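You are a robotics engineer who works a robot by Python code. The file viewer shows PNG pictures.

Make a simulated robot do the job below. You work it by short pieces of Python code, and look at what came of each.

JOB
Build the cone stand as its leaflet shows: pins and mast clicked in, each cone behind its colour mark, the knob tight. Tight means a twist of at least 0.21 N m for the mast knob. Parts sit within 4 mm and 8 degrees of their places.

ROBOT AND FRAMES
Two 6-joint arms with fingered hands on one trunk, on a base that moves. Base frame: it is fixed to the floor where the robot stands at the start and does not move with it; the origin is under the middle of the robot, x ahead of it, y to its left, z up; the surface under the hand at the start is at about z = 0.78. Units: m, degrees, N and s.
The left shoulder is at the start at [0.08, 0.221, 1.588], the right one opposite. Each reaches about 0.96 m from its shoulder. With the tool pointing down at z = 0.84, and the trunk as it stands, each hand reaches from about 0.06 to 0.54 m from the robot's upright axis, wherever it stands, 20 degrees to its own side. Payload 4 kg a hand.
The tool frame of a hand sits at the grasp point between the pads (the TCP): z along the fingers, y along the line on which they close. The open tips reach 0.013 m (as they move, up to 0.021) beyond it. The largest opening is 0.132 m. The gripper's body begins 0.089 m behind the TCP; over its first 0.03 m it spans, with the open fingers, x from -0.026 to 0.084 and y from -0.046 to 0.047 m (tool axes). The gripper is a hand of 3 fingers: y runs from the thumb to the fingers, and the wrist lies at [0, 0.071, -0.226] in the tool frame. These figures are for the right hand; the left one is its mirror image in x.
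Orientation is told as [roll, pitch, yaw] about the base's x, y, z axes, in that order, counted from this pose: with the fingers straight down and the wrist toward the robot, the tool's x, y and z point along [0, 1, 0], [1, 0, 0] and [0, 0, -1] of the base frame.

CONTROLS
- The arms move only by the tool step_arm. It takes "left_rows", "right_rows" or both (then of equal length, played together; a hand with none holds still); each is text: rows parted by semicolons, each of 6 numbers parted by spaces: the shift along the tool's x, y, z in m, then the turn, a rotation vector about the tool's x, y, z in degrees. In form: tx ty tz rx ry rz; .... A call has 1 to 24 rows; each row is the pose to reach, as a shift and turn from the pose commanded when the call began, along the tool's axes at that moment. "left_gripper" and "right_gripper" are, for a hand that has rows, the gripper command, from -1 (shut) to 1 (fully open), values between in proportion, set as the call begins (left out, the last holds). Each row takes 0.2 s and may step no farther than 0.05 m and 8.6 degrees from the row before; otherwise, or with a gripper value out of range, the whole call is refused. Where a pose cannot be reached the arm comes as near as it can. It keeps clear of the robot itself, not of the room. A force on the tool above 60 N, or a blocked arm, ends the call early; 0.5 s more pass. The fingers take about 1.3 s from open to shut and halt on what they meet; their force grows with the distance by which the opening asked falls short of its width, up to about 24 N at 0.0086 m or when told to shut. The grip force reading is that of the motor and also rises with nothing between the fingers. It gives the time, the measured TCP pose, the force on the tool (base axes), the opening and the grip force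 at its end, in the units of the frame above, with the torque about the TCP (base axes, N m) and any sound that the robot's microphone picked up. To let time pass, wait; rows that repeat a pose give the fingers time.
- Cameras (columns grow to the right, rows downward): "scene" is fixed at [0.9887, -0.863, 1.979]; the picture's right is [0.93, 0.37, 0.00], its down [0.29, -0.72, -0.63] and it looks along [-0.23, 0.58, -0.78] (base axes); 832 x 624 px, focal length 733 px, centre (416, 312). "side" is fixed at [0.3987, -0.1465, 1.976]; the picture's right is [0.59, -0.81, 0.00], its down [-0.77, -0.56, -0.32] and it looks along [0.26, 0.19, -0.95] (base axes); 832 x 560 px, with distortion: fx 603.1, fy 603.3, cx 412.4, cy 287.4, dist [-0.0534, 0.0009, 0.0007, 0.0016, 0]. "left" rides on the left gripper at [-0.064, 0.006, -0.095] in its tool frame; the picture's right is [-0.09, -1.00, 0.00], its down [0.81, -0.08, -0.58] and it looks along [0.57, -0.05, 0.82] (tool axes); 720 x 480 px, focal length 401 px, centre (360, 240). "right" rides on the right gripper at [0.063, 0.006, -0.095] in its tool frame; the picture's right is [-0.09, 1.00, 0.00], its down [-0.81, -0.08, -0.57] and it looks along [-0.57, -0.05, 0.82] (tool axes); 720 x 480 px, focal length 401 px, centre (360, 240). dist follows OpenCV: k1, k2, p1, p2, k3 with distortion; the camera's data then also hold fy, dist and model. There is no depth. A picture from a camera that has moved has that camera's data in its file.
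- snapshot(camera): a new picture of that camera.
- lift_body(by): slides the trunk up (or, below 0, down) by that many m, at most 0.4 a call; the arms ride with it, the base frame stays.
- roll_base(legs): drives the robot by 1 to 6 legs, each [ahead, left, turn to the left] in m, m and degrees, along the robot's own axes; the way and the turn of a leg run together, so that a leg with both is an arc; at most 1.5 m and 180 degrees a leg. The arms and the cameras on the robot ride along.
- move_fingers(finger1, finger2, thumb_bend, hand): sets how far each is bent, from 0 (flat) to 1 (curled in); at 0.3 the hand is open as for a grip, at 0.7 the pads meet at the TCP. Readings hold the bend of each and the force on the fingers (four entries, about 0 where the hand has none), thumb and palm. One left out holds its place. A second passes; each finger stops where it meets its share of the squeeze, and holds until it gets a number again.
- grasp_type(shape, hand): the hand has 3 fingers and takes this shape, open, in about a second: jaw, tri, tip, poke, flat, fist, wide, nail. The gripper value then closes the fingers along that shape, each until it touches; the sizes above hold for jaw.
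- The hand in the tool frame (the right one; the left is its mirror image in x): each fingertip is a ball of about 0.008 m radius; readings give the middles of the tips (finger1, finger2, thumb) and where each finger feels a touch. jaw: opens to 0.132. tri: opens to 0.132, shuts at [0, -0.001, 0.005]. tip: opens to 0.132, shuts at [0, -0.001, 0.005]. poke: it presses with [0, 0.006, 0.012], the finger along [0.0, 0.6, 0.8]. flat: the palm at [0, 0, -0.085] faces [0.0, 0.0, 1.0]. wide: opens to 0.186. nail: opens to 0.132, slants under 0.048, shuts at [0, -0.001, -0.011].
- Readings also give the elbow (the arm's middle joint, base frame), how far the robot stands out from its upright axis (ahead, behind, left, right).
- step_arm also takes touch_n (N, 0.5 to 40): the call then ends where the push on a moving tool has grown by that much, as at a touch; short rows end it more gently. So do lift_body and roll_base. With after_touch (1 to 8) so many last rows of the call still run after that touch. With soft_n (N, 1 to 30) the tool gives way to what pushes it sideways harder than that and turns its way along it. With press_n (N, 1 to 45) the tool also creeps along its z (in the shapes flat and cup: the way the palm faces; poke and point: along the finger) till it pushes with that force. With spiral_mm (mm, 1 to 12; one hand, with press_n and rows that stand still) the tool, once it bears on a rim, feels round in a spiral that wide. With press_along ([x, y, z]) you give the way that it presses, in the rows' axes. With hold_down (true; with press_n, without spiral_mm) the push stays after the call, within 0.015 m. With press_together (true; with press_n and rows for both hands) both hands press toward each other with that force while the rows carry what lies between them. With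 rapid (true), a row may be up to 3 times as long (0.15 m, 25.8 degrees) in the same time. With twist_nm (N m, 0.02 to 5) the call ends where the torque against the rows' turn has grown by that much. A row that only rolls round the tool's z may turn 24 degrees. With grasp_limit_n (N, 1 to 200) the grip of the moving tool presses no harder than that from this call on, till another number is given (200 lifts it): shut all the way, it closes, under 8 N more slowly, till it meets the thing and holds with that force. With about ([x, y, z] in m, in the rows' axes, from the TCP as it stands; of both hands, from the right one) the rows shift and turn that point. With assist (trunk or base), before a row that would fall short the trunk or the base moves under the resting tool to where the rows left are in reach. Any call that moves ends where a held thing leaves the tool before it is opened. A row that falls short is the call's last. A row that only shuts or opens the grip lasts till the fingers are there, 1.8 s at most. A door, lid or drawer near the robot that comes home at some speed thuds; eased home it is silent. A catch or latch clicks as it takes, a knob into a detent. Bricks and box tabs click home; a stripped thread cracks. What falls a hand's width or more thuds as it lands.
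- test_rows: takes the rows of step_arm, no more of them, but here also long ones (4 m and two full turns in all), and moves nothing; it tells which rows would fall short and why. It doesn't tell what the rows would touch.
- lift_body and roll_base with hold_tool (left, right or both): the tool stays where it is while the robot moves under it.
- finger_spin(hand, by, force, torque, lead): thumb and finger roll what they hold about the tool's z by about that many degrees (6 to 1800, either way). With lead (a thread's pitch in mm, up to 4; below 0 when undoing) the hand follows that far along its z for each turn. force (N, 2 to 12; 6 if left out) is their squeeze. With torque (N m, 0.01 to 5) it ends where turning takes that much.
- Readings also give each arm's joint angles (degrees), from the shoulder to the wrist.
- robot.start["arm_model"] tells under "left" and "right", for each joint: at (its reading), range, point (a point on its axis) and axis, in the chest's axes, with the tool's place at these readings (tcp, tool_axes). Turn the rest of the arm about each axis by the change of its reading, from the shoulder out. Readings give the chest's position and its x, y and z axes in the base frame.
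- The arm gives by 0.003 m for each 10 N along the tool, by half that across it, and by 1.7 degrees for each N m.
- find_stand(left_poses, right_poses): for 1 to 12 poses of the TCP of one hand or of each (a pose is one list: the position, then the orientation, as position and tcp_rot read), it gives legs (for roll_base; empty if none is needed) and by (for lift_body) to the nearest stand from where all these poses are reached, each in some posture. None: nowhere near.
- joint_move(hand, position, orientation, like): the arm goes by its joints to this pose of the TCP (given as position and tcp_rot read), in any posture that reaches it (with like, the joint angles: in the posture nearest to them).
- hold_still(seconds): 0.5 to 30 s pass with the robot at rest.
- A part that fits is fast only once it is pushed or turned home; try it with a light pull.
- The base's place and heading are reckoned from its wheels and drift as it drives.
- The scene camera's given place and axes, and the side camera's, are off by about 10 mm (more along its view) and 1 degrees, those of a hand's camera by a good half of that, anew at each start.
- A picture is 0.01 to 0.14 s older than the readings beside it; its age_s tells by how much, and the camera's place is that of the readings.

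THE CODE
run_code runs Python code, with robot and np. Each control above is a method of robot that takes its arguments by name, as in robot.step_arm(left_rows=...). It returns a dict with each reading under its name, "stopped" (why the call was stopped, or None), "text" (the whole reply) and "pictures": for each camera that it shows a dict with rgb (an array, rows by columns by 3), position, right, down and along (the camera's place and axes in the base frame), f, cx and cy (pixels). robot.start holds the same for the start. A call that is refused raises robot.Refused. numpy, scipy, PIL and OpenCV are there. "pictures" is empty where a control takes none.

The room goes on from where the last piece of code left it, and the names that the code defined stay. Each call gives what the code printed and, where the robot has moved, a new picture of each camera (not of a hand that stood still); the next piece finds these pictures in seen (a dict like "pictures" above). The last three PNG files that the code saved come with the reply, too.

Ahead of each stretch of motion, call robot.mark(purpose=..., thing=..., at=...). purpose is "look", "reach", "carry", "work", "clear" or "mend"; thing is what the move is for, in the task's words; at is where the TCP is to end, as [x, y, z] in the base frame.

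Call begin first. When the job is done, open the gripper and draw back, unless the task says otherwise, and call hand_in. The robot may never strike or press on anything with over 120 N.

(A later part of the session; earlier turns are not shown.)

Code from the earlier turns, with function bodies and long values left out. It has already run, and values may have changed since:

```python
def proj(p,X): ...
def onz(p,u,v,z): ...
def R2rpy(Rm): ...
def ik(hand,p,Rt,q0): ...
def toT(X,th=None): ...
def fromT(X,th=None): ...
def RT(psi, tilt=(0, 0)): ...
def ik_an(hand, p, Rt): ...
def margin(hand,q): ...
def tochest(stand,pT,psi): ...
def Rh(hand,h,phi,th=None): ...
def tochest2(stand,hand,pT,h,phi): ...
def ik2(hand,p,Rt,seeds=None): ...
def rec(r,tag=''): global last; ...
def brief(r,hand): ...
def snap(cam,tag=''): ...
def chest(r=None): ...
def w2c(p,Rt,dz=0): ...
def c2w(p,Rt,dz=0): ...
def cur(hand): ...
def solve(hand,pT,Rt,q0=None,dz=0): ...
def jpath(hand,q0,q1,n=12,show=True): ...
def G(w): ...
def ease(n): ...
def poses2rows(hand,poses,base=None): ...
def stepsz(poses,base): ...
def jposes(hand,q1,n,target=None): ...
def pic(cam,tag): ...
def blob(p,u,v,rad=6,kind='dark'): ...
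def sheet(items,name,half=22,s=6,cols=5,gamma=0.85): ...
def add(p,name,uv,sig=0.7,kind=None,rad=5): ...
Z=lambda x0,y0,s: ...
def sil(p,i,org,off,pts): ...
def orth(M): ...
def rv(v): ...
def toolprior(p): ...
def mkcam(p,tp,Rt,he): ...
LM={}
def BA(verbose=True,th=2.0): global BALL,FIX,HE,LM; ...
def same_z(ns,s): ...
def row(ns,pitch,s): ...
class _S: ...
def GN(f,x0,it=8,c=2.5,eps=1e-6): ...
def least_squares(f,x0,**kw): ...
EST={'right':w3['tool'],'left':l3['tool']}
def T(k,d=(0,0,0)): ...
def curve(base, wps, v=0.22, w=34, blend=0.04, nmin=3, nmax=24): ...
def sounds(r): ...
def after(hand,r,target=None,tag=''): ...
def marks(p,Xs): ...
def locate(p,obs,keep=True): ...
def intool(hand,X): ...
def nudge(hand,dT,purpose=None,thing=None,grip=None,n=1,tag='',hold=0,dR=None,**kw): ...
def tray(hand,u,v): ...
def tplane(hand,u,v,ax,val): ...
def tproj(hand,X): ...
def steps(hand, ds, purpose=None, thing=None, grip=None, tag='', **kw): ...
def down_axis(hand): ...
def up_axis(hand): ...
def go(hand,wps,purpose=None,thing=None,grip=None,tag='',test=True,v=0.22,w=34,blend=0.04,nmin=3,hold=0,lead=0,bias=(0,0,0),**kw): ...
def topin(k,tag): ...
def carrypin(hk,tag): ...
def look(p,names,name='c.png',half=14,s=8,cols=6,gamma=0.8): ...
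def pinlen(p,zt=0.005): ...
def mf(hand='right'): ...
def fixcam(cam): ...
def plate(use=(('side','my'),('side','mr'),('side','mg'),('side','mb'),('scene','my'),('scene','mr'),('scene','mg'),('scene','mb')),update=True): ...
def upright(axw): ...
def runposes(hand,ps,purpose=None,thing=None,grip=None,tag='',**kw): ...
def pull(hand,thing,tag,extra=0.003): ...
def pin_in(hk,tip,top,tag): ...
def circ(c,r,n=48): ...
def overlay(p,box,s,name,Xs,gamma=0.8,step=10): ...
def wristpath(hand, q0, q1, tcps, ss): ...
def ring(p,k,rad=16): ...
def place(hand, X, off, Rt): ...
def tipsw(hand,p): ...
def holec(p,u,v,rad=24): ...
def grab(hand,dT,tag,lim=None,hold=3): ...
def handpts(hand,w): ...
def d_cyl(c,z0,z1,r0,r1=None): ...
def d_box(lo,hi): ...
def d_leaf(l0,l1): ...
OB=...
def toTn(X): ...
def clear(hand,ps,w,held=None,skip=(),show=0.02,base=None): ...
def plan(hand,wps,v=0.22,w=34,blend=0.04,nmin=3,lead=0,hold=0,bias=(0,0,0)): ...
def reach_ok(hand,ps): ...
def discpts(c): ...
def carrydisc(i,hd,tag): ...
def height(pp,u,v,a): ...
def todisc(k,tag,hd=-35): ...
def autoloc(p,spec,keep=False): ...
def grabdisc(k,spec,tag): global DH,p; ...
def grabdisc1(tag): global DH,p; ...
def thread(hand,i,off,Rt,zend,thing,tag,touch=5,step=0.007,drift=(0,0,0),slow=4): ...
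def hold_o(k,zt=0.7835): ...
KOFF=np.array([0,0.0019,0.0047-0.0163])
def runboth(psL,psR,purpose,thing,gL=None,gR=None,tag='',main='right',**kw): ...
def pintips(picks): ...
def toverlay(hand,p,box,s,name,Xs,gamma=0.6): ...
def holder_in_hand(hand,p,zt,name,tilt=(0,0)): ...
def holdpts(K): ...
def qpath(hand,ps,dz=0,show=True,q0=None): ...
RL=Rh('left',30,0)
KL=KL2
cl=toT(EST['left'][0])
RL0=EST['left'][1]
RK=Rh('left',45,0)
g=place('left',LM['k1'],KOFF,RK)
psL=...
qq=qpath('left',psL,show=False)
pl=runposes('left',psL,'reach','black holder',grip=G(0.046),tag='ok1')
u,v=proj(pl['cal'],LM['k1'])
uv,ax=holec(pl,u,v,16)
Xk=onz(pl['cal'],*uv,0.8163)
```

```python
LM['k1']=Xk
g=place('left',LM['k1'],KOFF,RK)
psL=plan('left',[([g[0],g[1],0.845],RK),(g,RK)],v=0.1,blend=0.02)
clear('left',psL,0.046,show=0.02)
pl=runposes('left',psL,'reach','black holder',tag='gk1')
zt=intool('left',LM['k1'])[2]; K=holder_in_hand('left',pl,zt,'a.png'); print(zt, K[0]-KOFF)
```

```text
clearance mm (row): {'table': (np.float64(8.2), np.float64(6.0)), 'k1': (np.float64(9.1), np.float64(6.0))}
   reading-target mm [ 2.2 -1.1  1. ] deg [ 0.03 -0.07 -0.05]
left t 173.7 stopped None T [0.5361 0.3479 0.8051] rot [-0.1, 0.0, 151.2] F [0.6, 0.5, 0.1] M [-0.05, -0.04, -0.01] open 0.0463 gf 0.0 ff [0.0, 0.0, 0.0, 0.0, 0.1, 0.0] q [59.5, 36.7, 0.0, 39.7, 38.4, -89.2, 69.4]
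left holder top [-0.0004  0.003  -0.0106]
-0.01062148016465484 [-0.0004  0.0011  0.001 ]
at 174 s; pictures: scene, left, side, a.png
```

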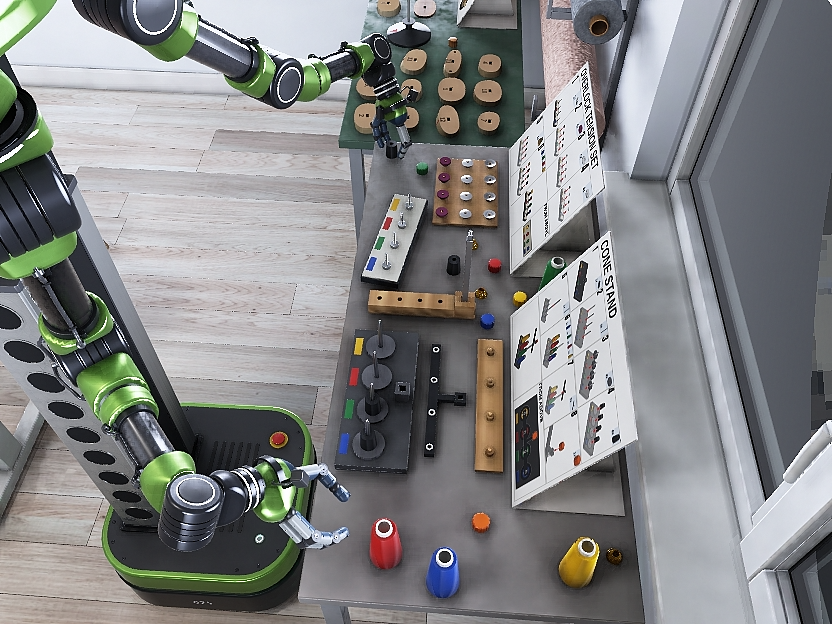

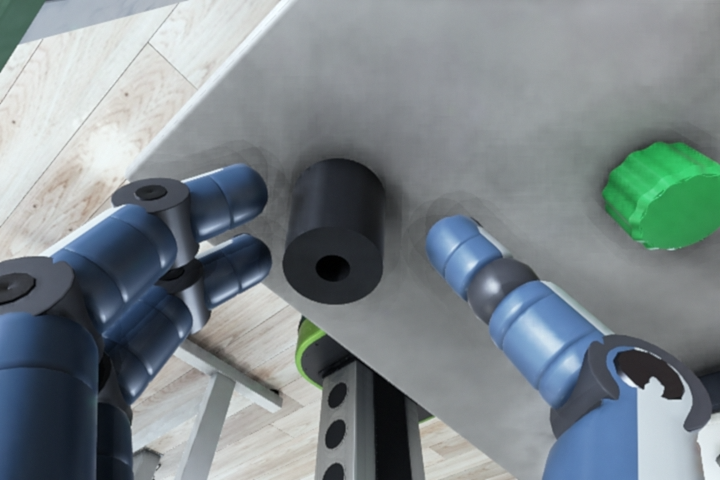

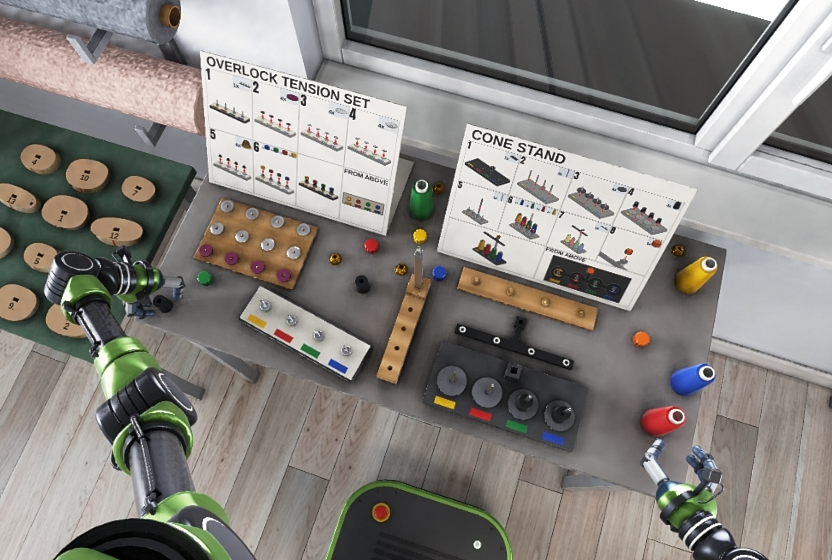

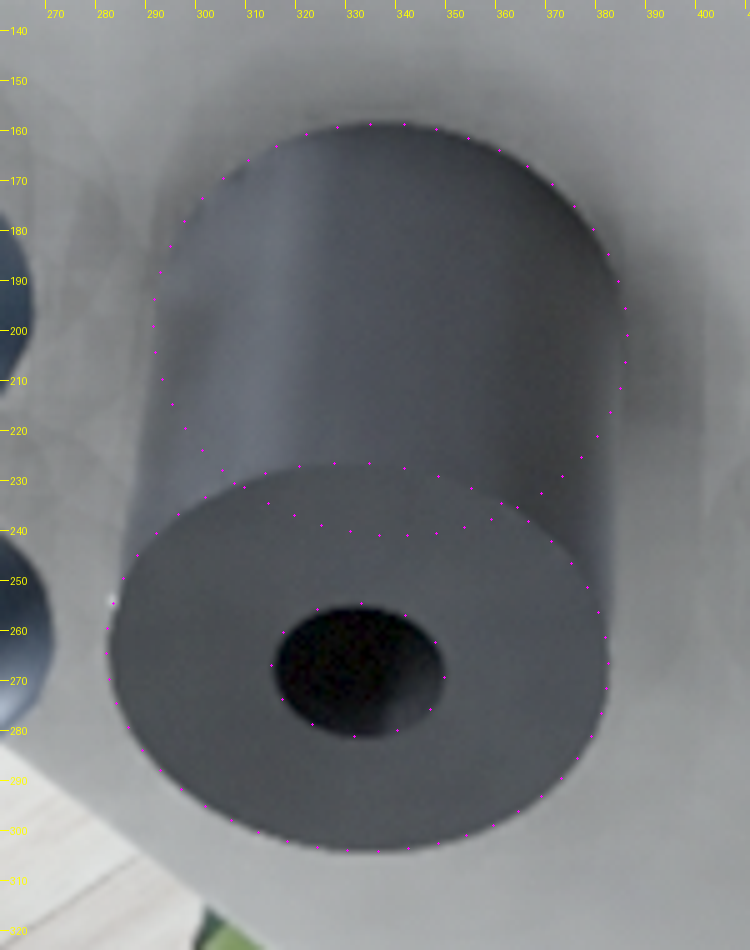

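```python
d=toT(EST['left'][1]@(K[0]-KOFF)); d[2]=-0.0005
pl=grab('left',d,'hk1',lim=16,hold=2)
zL=intool('left',LM['k1'])[2]; KL=holder_in_hand('left',pl,zL,'a.png'); print(zL)
```

```text
reading-target mm [-0.2  0.1  0.1] deg [-0.   -0.01  0.03]
left t 174.9 stopped None T [0.5361 0.349  0.8059] rot [-0.1, 0.0, 151.2] F [-0.3, 0.5, 0.0] M [-0.03, 0.02, -0.04] open 0.0192 gf 3.7 ff [0.8, 1.3, 0.0, 0.0, 2.1, 0.0] q [59.6, 37.1, 0.0, 38.9, 38.4, -88.9, 69.1]
[[-0.0115  0.0172  0.0052]
 [ 0.0121  0.0209  0.0065]
 [-0.0003 -0.0183  0.0047]] [[-0.007, 0.0131, 0.0058], [0.0083, 0.015, 0.006], [0.0009, -0.0111, 0.005]]
left holder top [ 0.0003  0.0022 -0.0111]
-0.01106552945336869
at 175 s; pictures: scene, left, side, a.png
```

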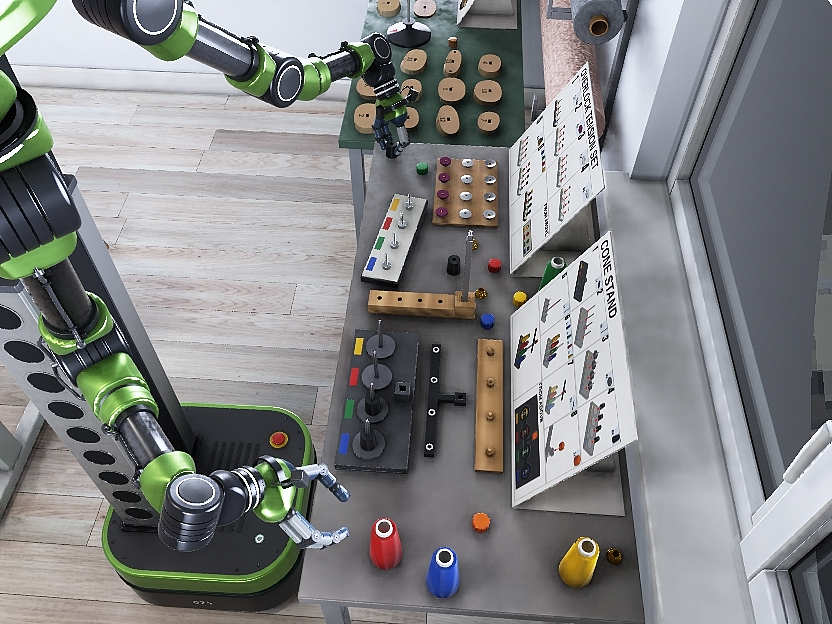

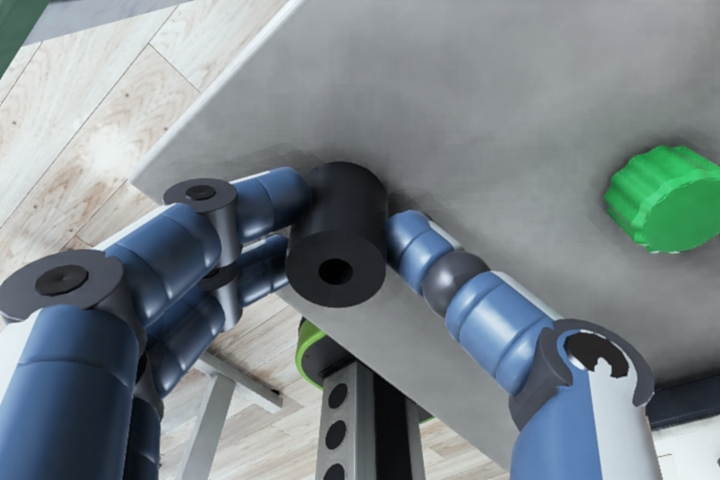

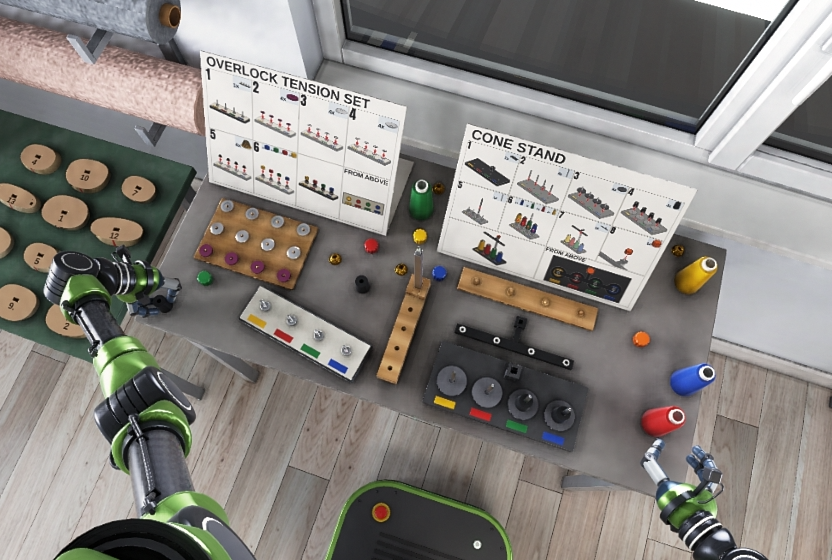

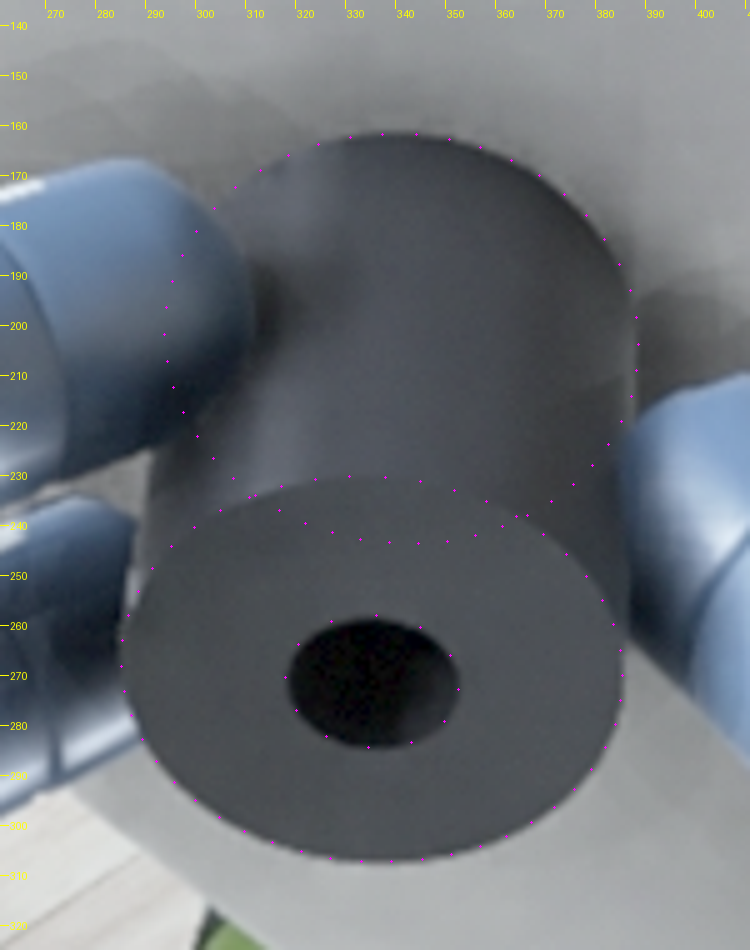

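```python
del OB['k1']
LM['q2']=LM['h2']+fromT([-0.0003,-0.0007,0.0856])
cl=toT(EST['left'][0]); RL0=EST['left'][1]
g=place('left',LM['q2']+[0,0,0.010],KL[1],RL)
psL=plan('left',[([cl[0],cl[1],0.925],RL0),([0.535,-0.24,0.957],RL),([g[0],g[1],0.957],RL),(g,RL)],v=0.17,w=34,blend=0.035,lead=1)
clear('left',psL,0.025,held=holdpts(KL),show=0.06); qq=qpath('left',psL,show=False); print(qq.min(0),qq.max(0))
print(np.round([np.linalg.norm(a[0]-b[0]) for a,b in zip(psL,psL[1:])],3))
if reach_ok('left',psL):
    pl=runposes('left',psL,'carry','black holder',tag='ok2')
    overlay(pl,(0,0,720,480),1.5,'a.png',[LM[k] for k in('sock','c4','q4','q3','c3','q2','c2','c1','q1','mb','mg','mr','my')],step=50)
    look(pl,['my','q1','c1','c2','q3','mr'],'b.png',half=18,s=8,cols=3)
    KL2=holder_in_hand('left',pl,zL,'c.png')
```

```text
clearance mm (row): {'table': (np.float64(-0.7), np.float64(0.2)), 'pin1': (np.float64(45.6), np.float64(24.0)), 'pin2': (np.float64(10.1), np.float64(24.0)), 'pin3': (np.float64(48.5), np.float64(24.0)), 'greenk': (np.float64(45.3), np.float64(0.2))}
[ -27.8722   -8.801     0.       36.8836   21.0304 -111.7266   68.7519] [ 59.2964  38.1007   0.     126.7316  43.2354 -77.7135 149.642 ]
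[0.018 0.022 0.026 0.03  0.032 0.037 0.04  0.043 0.045 0.046 0.047 0.047 0.047 0.046 0.045 0.043 0.04  0.037 0.034 0.03  0.026 0.022 0.018]
   reading-target mm [ 1.1 -1.1 -2. ] deg [0.16 0.24 0.19]
left t 180.9 stopped None T [ 0.5721 -0.338   0.9191] rot [0.1, -0.3, 136.5] F [0.0, 0.1, 0.6] M [-0.01, 0.0, -0.01] open 0.0201 gf 15.8 ff [8.0, 7.1, 0.0, 0.0, 13.6, 0.0] q [-28.0, 1.1, 0.0, 110.6, 20.9, -77.6, 148.9]
left holder top [ 0.0008  0.0032 -0.0111]
at 181 s; pictures: scene, left, side, a.png, b.png, c.png
```

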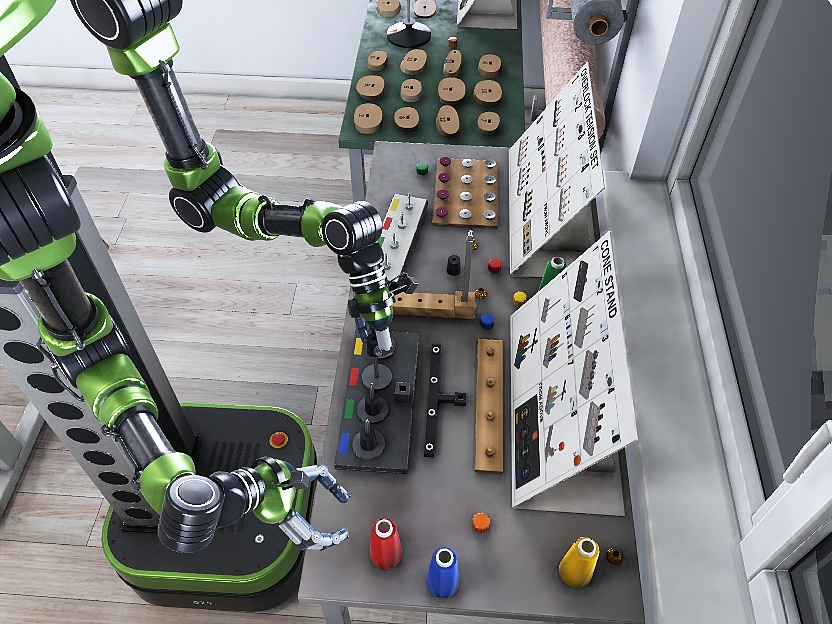

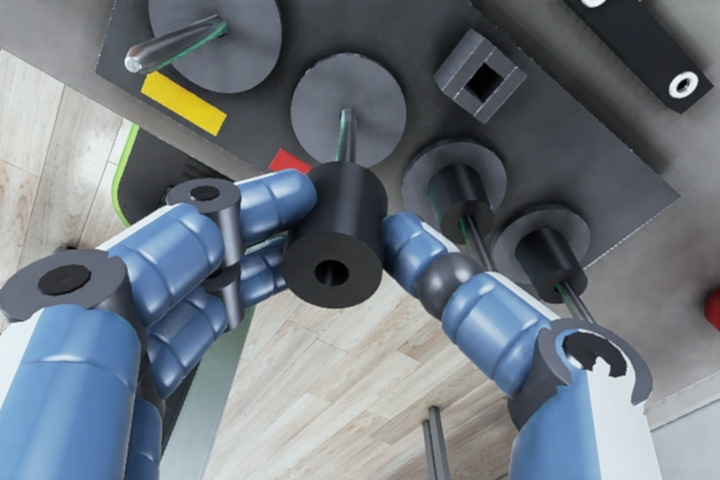

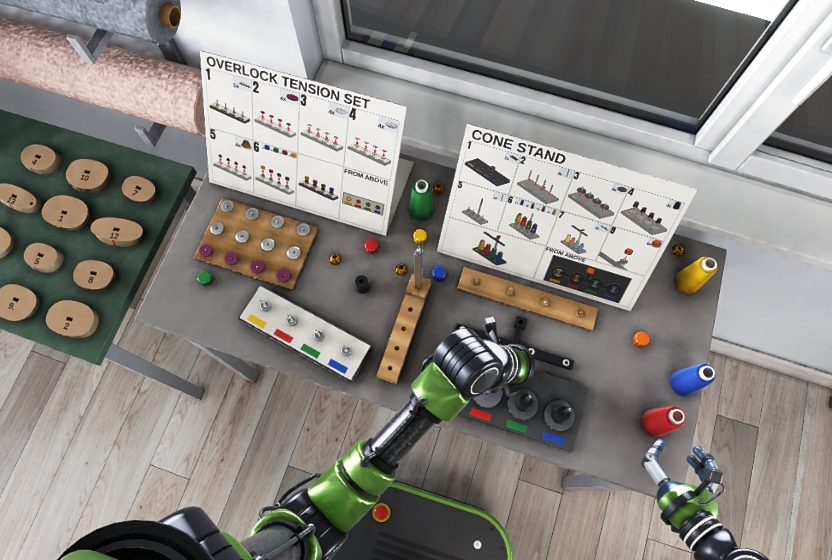

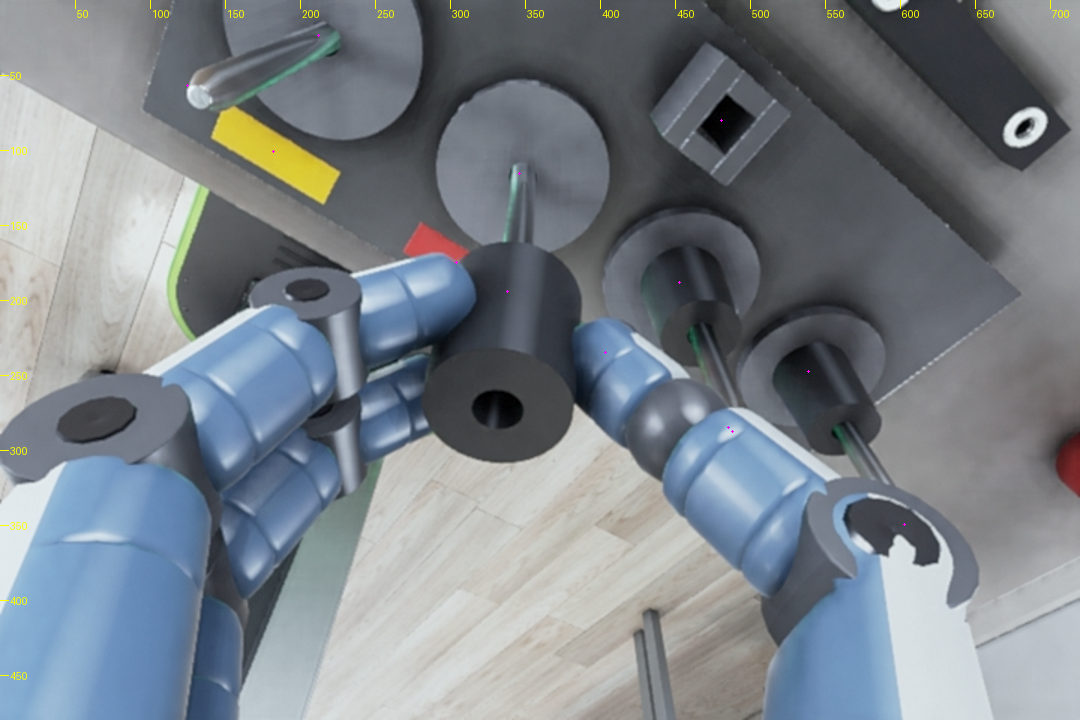

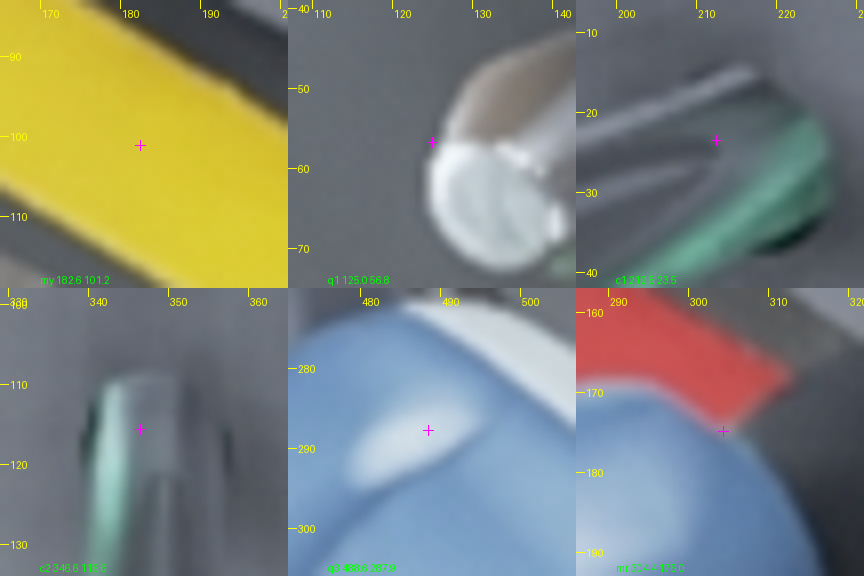

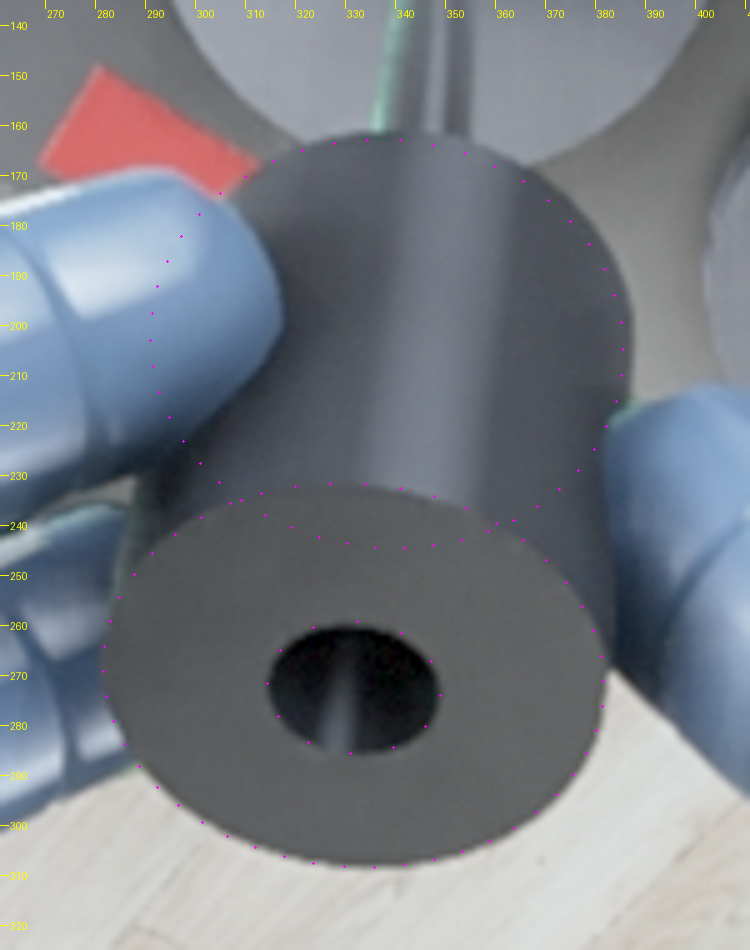

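```python
KL=(KL2[0],KL2[1]+[-0.0005,-0.0006,0])
uvm=blob(pl,184,103,55,'col'); uvs=blob(pl,*blob(pl,484,82,26),26); ue=blob(pl,683,84,20,'ring'); print(uvm,uvs,ue)
locate(pl,[('my',uvm,0.8),('c1',(216.8,26.0),1.2),('c2',(348.4,117.5),0.7),('sock',uvs,0.8),('e4',ue,1.0)],keep=False)
cal=pl['cal']
for s in np.linspace(0,1,6): print(s,proj(cal,LM['c2']*(1-s)+LM['q2']*s))
print('q1 from the left camera',toT(onz(cal,132.8,64.2,0.8882))-T('h1'))
print('bottom - tip mm',(toT(EST['left'][0]+EST['left'][1]@KL[1])-T('q2'))*1000)
```

```text
(183.40474377654834, 102.6761469759) (483.97651333325956, 82.68237421609723) (683.5504292891952, 85.0429147619482)
located T [ 0.5718 -0.3384  0.9184] shift mm [ 0.1  1.2 -0.2] [ 0.01 -0.03  0.07] {'my': [1.1, 0.1], 'c1': [-2.0, -0.4], 'c2': [-0.0, -0.1], 'sock': [-0.8, 0.0], 'e4': [0.6, -0.2]}
0.0 [348.3613 117.4476]
0.2 [347.3177 128.9944]
0.4 [346.1224 142.2198]
0.6000000000000001 [344.7398 157.5184]
0.8 [343.122  175.4191]
1.0 [341.2034 196.6476]
q1 from the left camera [ 0.0014 -0.0006  0.0856]
bottom - tip mm [0.995  0.5091 7.7616]
at 181 s; pictures: none, as the robot has not moved
```

```python
LM['q2']=LM['q2']+fromT([0.0002,-0.0004,0]); LM['q1']=LM['h1']+fromT([0.0016,-0.0002,0.0856])
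pl=thread('left','2',KL[1],RL,0.8298,'black holder','tk2',slow=4)
```

```text
first shift mm [-0.8858 -0.8519 -1.    ] 15
clearance mm (row): {'disc2': (np.float64(8.2), np.float64(15.0))}
   reading-target mm [-0.3 -0.8  2.3] deg [ 0.06 -0.22  0.19]
left t 185.1 stopped None T [ 0.5703 -0.3386  0.8322] rot [-0.2, 0.1, 136.5] F [1.5, -0.8, 2.3] M [0.0, 0.02, -0.03] open 0.0201 gf 16.1 ff [8.8, 7.9, 0.0, 0.0, 14.7, 0.1] q [-28.1, -1.1, 0.0, 98.4, 22.5, -63.8, 143.3]
at 185 s; pictures: scene, left, side
```

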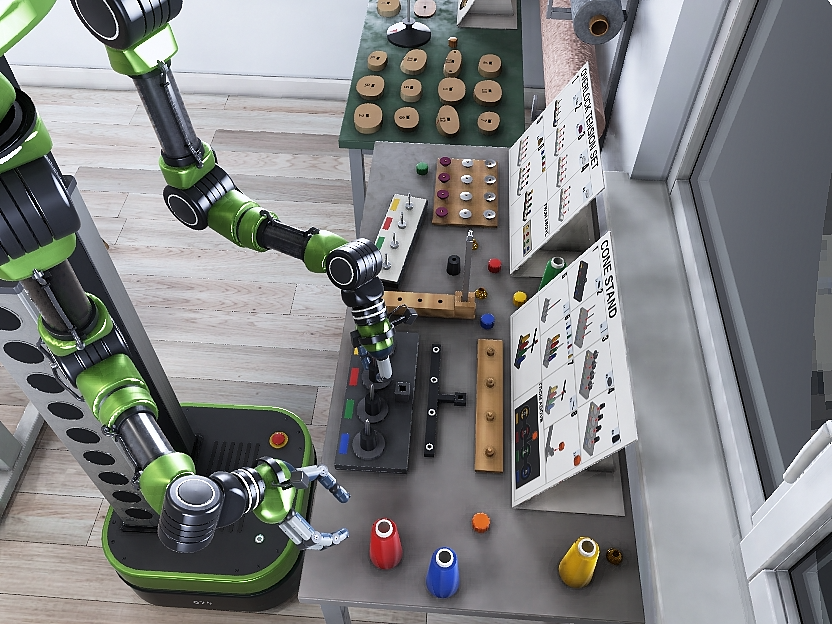

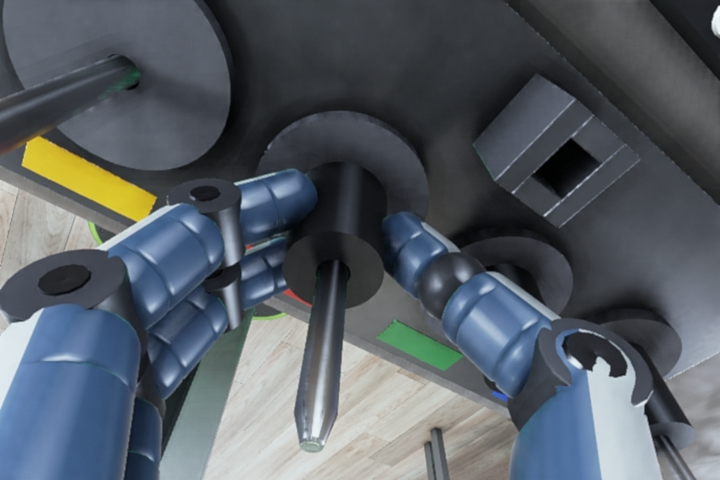

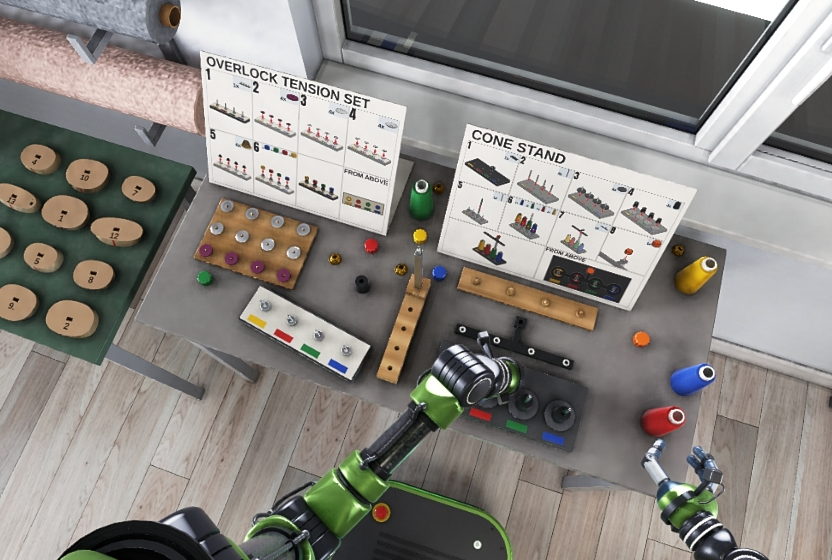

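```python
OB['hold2']=d_cyl(T('h2'),0.8086,0.8421,0.0155,0.013)
cl=toT(EST['left'][0]); RL0=EST['left'][1]; RK=Rh('left',30,0)
g=place('left',LM['k3'],KOFF,RK); print(g)
psL=plan('left',[([cl[0],cl[1],0.935],RL0),([0.575,-0.06,0.935],RK),([g[0],g[1],0.91],RK),([g[0],g[1],0.85],RK)],v=0.17,w=34,blend=[0.03,0.07,0.035],lead=1)
m=clear('left',psL,0.046,show=0.06); qq=qpath('left',psL,show=False); print(len(psL),qq.min(0),qq.max(0))
print(np.round([toT(a[0]) for a in psL],3))
```

```text
[ 0.7049 -0.0307  0.8046]
clearance mm (row): {'table': (np.float64(34.6), np.float64(0.2)), 'plate': (np.float64(15.8), np.float64(0.2)), 'sock': (np.float64(11.1), np.float64(0.2)), 'mast': (np.float64(43.5), np.float64(18.2)), 'tension': (np.float64(52.8), np.float64(22.0)), 'pin1': (np.float64(13.7), np.float64(0.2)), 'pin2': (np.float64(18.2), np.float64(3.8)), 'pin3': (np.float64(19.9), np.float64(0.2)), 'k3': (np.float64(26.1), np.float64(22.0)), 'disc1': (np.float64(13.9), np.float64(0.2)), 'disc2': (np.float64(9.6), np.float64(0.2)), 'disc3': (np.float64(17.0), np.float64(0.2)), 'hold3': (np.float64(17.7), np.float64(0.2)), 'hold2': (np.float64(8.2), np.float64(0.2))}
22 [-27.7139  -3.5884   0.      77.9123  21.2971 -99.284  103.9744] [ 15.9772  17.4975   0.     118.4603  39.3098 -63.8059 148.2819]
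[[ 0.571 -0.339  0.831]
 [ 0.571 -0.339  0.844]
 [ 0.571 -0.339  0.861]
 [ 0.571 -0.339  0.88 ]
 [ 0.571 -0.339  0.903]
 [ 0.571 -0.332  0.927]
 [ 0.571 -0.307  0.935]
 [ 0.572 -0.277  0.935]
 [ 0.572 -0.246  0.935]
 [ 0.573 -0.213  0.935]
 [ 0.573 -0.18   0.935]
 [ 0.574 -0.146  0.935]
 [ 0.575 -0.113  0.935]
 [ 0.585 -0.082  0.933]
 [ 0.606 -0.059  0.929]
 [ 0.633 -0.047  0.924]
 [ 0.659 -0.041  0.919]
 [ 0.683 -0.036  0.913]
 [ 0.7   -0.032  0.898]
 [ 0.705 -0.031  0.88 ]
 [ 0.705 -0.031  0.863]
 [ 0.705 -0.031  0.85 ]]
at 185 s; pictures: none, as the robot has not moved
```

```python
if reach_ok('left',psL):
    pl=runposes('left',psL,'reach','black holder',grip=G(0.046),tag='okk3')
    u,v=proj(pl['cal'],LM['k3']); uv,ax=holec(pl,u,v,20); print((u,v),uv,ax)
    Xk=onz(pl['cal'],*uv,0.8163); print(toT(Xk),T('k3'))
    overlay(pl,(int(u)-60,int(v)-90,int(u)+60,int(v)+50),5,'a.png',circ(Xk,0.013)+circ(Xk-[0,0,0.0335],0.0155))
```

```text
reading-target mm [ 0.4  1.  -1.6] deg [-0.22  0.03 -0.3 ]
left t 191.0 stopped None T [ 0.7064 -0.0295  0.8493] rot [0.1, 0.2, 136.0] F [-0.7, 0.2, 0.0] M [-0.01, 0.01, 0.02] open 0.0461 gf 0.0 ff [0.1, 0.0, 0.1, 0.0, 0.0, 0.1] q [15.5, 16.8, 0.0, 78.7, 39.1, -86.0, 103.7]
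(np.float64(344.62622001681075), np.float64(190.82899046128222)) (347.83874893188477, 189.865083694458) (22.39922523498535, 25.294931411743164)
[ 0.7049 -0.0298  0.8163] [ 0.7039 -0.0291  0.8162]
at 191 s; pictures: scene, left, side, a.png
```

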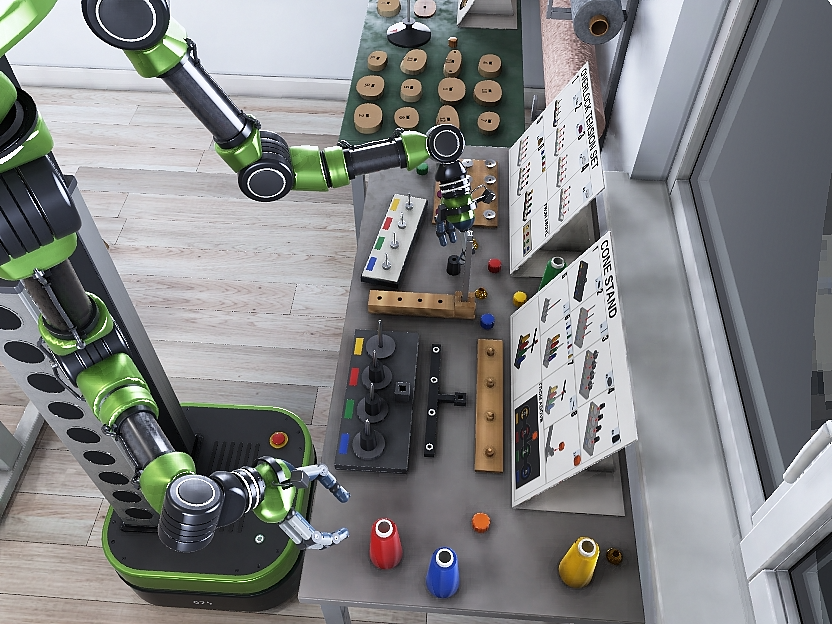

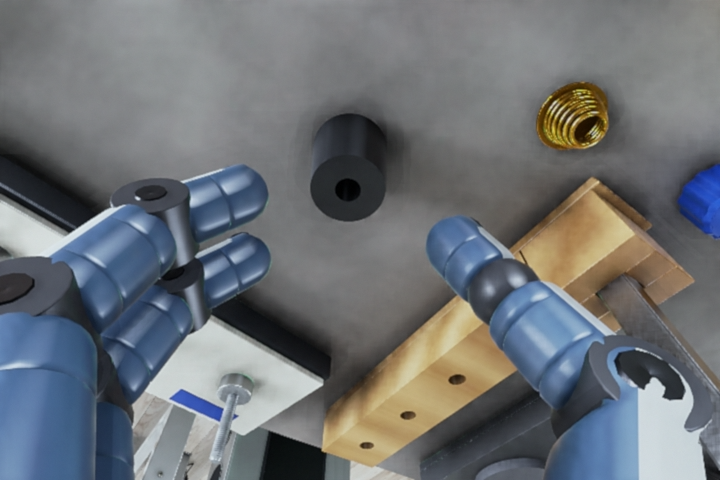

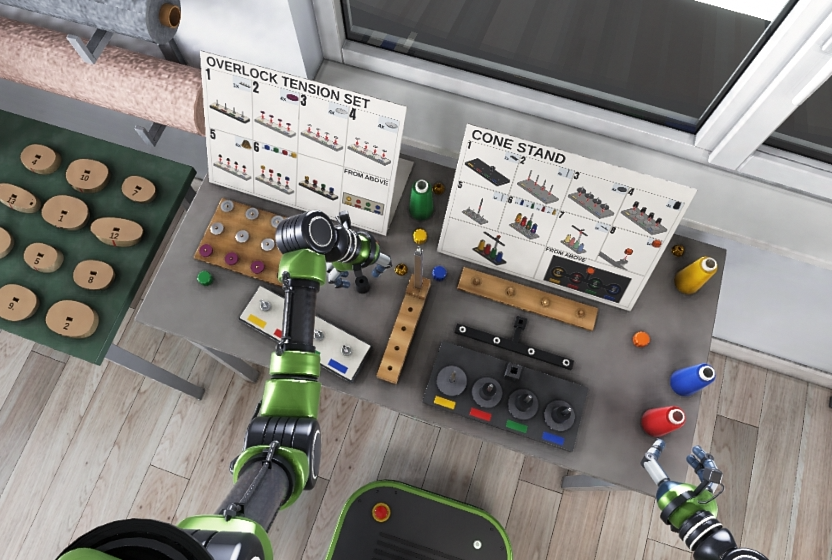

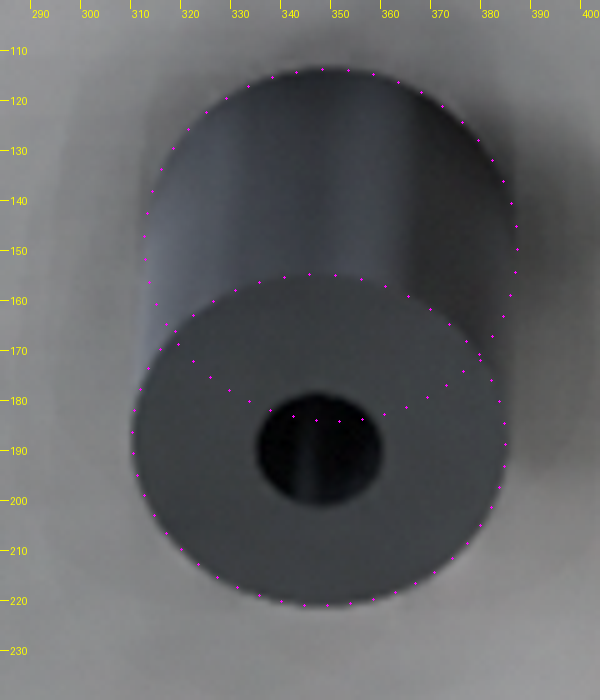

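```python
LM['k3']=Xk
g=place('left',LM['k3'],KOFF+np.array([0,0.0004,0]),RK)
psL=plan('left',[(g,RK)],v=0.08)
pl=runposes('left',psL,'reach','black holder',tag='gk3')
zt=intool('left',LM['k3'])[2]; K=holder_in_hand('left',pl,zt,'a.png'); d=toT(EST['left'][1]@(K[0]-KOFF)); print(zt,d); d[2]=0
if np.linalg.norm(d)<0.003:
    pl=grab('left',d,'hk3',lim=16,hold=3)
    zL=intool('left',LM['k3'])[2]; KL=holder_in_hand('left',pl,zL,'a.png'); print(zL)
```

```text
reading-target mm [ 2.3  0.1 -0.4] deg [0.21 0.37 0.12]
left t 192.2 stopped None T [ 0.7081 -0.0313  0.8041] rot [0.2, -0.4, 136.3] F [-0.2, -0.1, -0.6] M [0.0, 0.0, 0.01] open 0.0461 gf 0.1 ff [0.1, 0.0, 0.0, 0.0, 0.0, 0.1] q [15.0, 17.8, 0.0, 70.1, 39.1, -79.4, 99.7]
left holder top [ 0.0007  0.0034 -0.0118]
-0.011842128804359189 [-0.0014  0.001   0.0003]
   reading-target mm [ 1.4 -0.7 -1. ] deg [ 0.08 -0.15  0.03]
left t 193.7 stopped None T [ 0.7072 -0.0314  0.8035] rot [0.0, -0.3, 136.4] F [-0.6, -0.3, 1.2] M [-0.02, -0.01, -0.05] open 0.0205 gf 9.7 ff [1.1, 2.1, 0.1, 0.0, 3.3, 0.1] q [15.0, 17.6, 0.0, 70.2, 39.1, -79.3, 99.6]
[[-0.0118  0.019   0.0063]
 [ 0.0118  0.0199  0.0058]
 [-0.0006 -0.0196  0.004 ]] [[-0.0091, 0.0116, 0.0059], [0.0085, 0.0132, 0.006], [0.0015, -0.0122, 0.0057]]
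left holder top [-0.0001  0.0015 -0.0124]
-0.012428926691116664
at 194 s; pictures: scene, left, side, a.png
```

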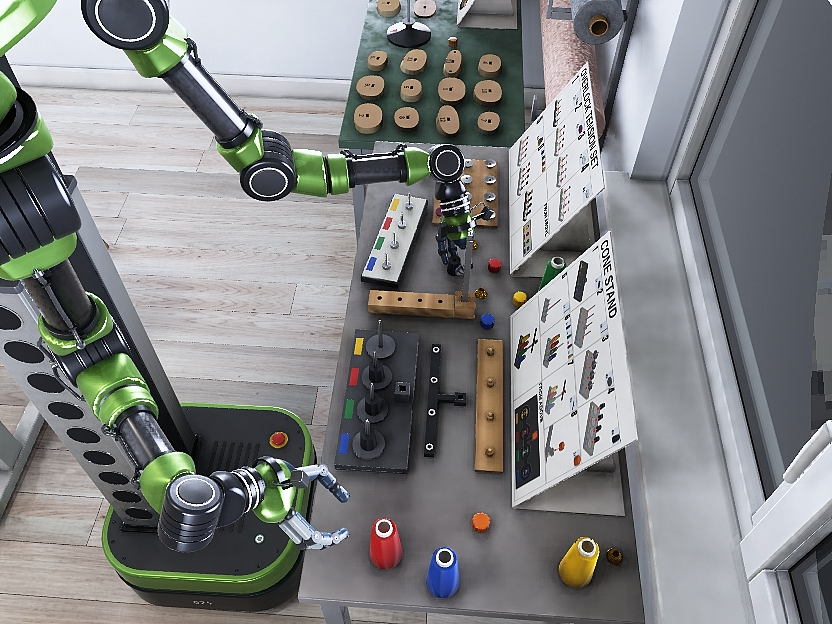

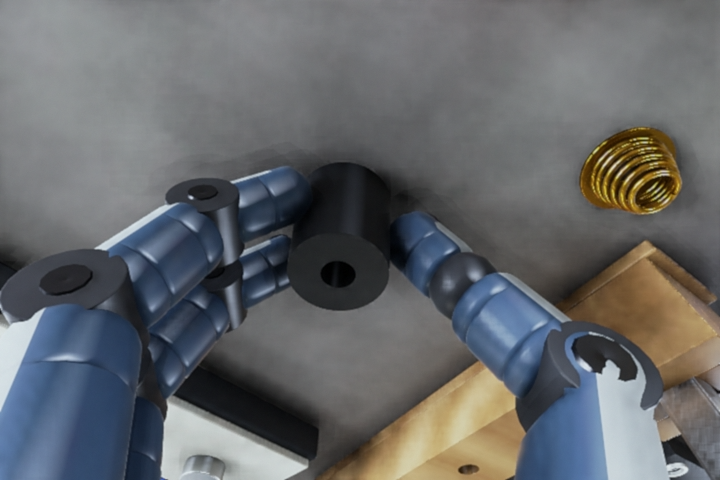

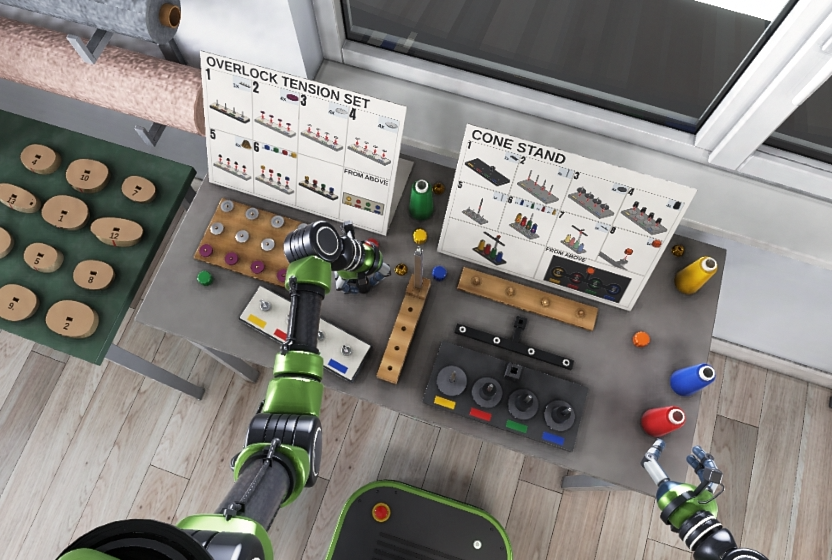

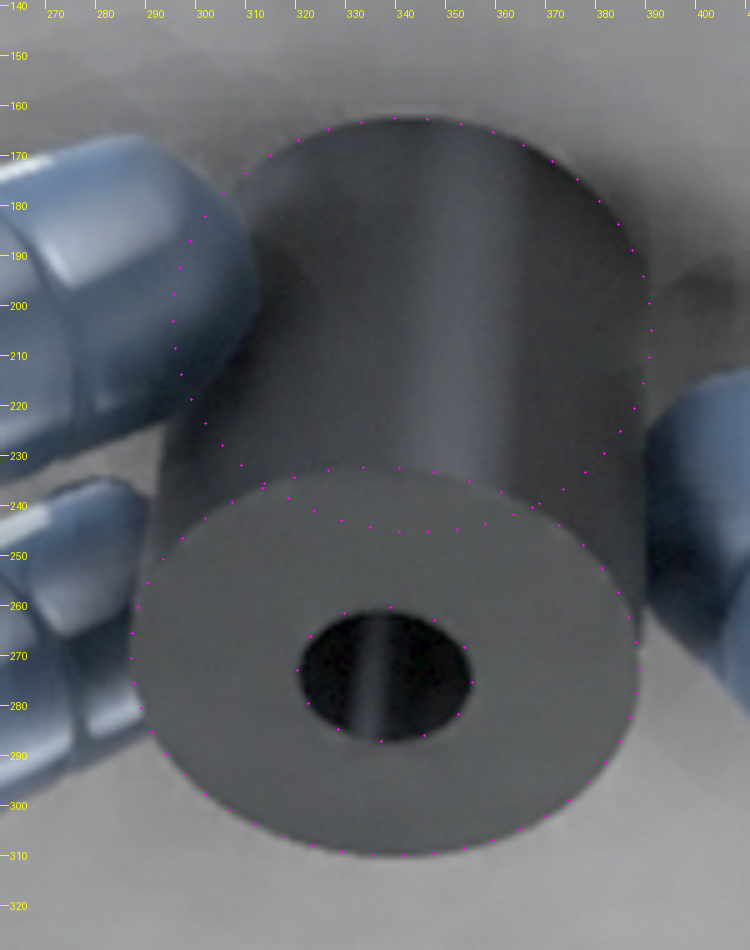

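```python
del OB['k3']
cl=toT(EST['left'][0]); RL0=EST['left'][1]
g=place('left',LM['q1']+[0,0,0.010],KL[1],RL)
psL=plan('left',[([cl[0],cl[1],0.915],RL0),([0.572,-0.055,0.945],RL),([g[0],g[1],0.955],RL),(g,RL)],v=0.17,w=34,blend=[0.04,0.07,0.035],lead=1)
m=clear('left',psL,0.025,held=holdpts(KL),show=0.06); qq=qpath('left',psL,show=False); print(len(psL),qq.min(0),qq.max(0))
if reach_ok('left',psL):
    pl=runposes('left',psL,'carry','black holder',tag='okk1')
    overlay(pl,(0,0,720,480),1.5,'a.png',[LM[k] for k in('sock','c4','q4','q3','c3','q2','c2','c1','q1','mb','mg','mr','my','e2','e3')],step=50)
    look(pl,['c1','sock','e2','e3'],'b.png',half=26,s=6,cols=4)
    KL2=holder_in_hand('left',pl,zL,'c.png')
```

```text
clearance mm (row): {'table': (np.float64(-0.8), np.float64(0.2)), 'rack': (np.float64(48.9), np.float64(0.2)), 'rack2': (np.float64(43.3), np.float64(0.2)), 'mast': (np.float64(46.8), np.float64(6.5)), 'tension': (np.float64(36.6), np.float64(0.2)), 'pin1': (np.float64(10.1), np.float64(19.0)), 'pin2': (np.float64(48.9), np.float64(19.0)), 'redk': (np.float64(57.7), np.float64(0.2))}
19 [ -17.0167   -3.0721    0.       68.7692   26.818  -100.7551   99.2211] [ 16.166   18.3317   0.     120.4888  39.4337 -78.8531 140.3751]
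   reading-target mm [-1.5  0.   0.6] deg [-0.13  0.02  0.13]
left t 198.1 stopped None T [ 0.5703 -0.2651  0.9199] rot [0.1, 0.1, 136.3] F [-0.1, -0.8, 0.3] M [0.0, -0.01, 0.02] open 0.0211 gf 11.1 ff [3.7, 6.3, 0.0, 0.0, 9.5, 0.0] q [-17.1, -3.2, 0.0, 115.4, 26.8, -81.8, 139.7]
left holder top [ 0.0013  0.002  -0.0124]
at 198 s; pictures: scene, left, side, a.png, b.png, c.png
```

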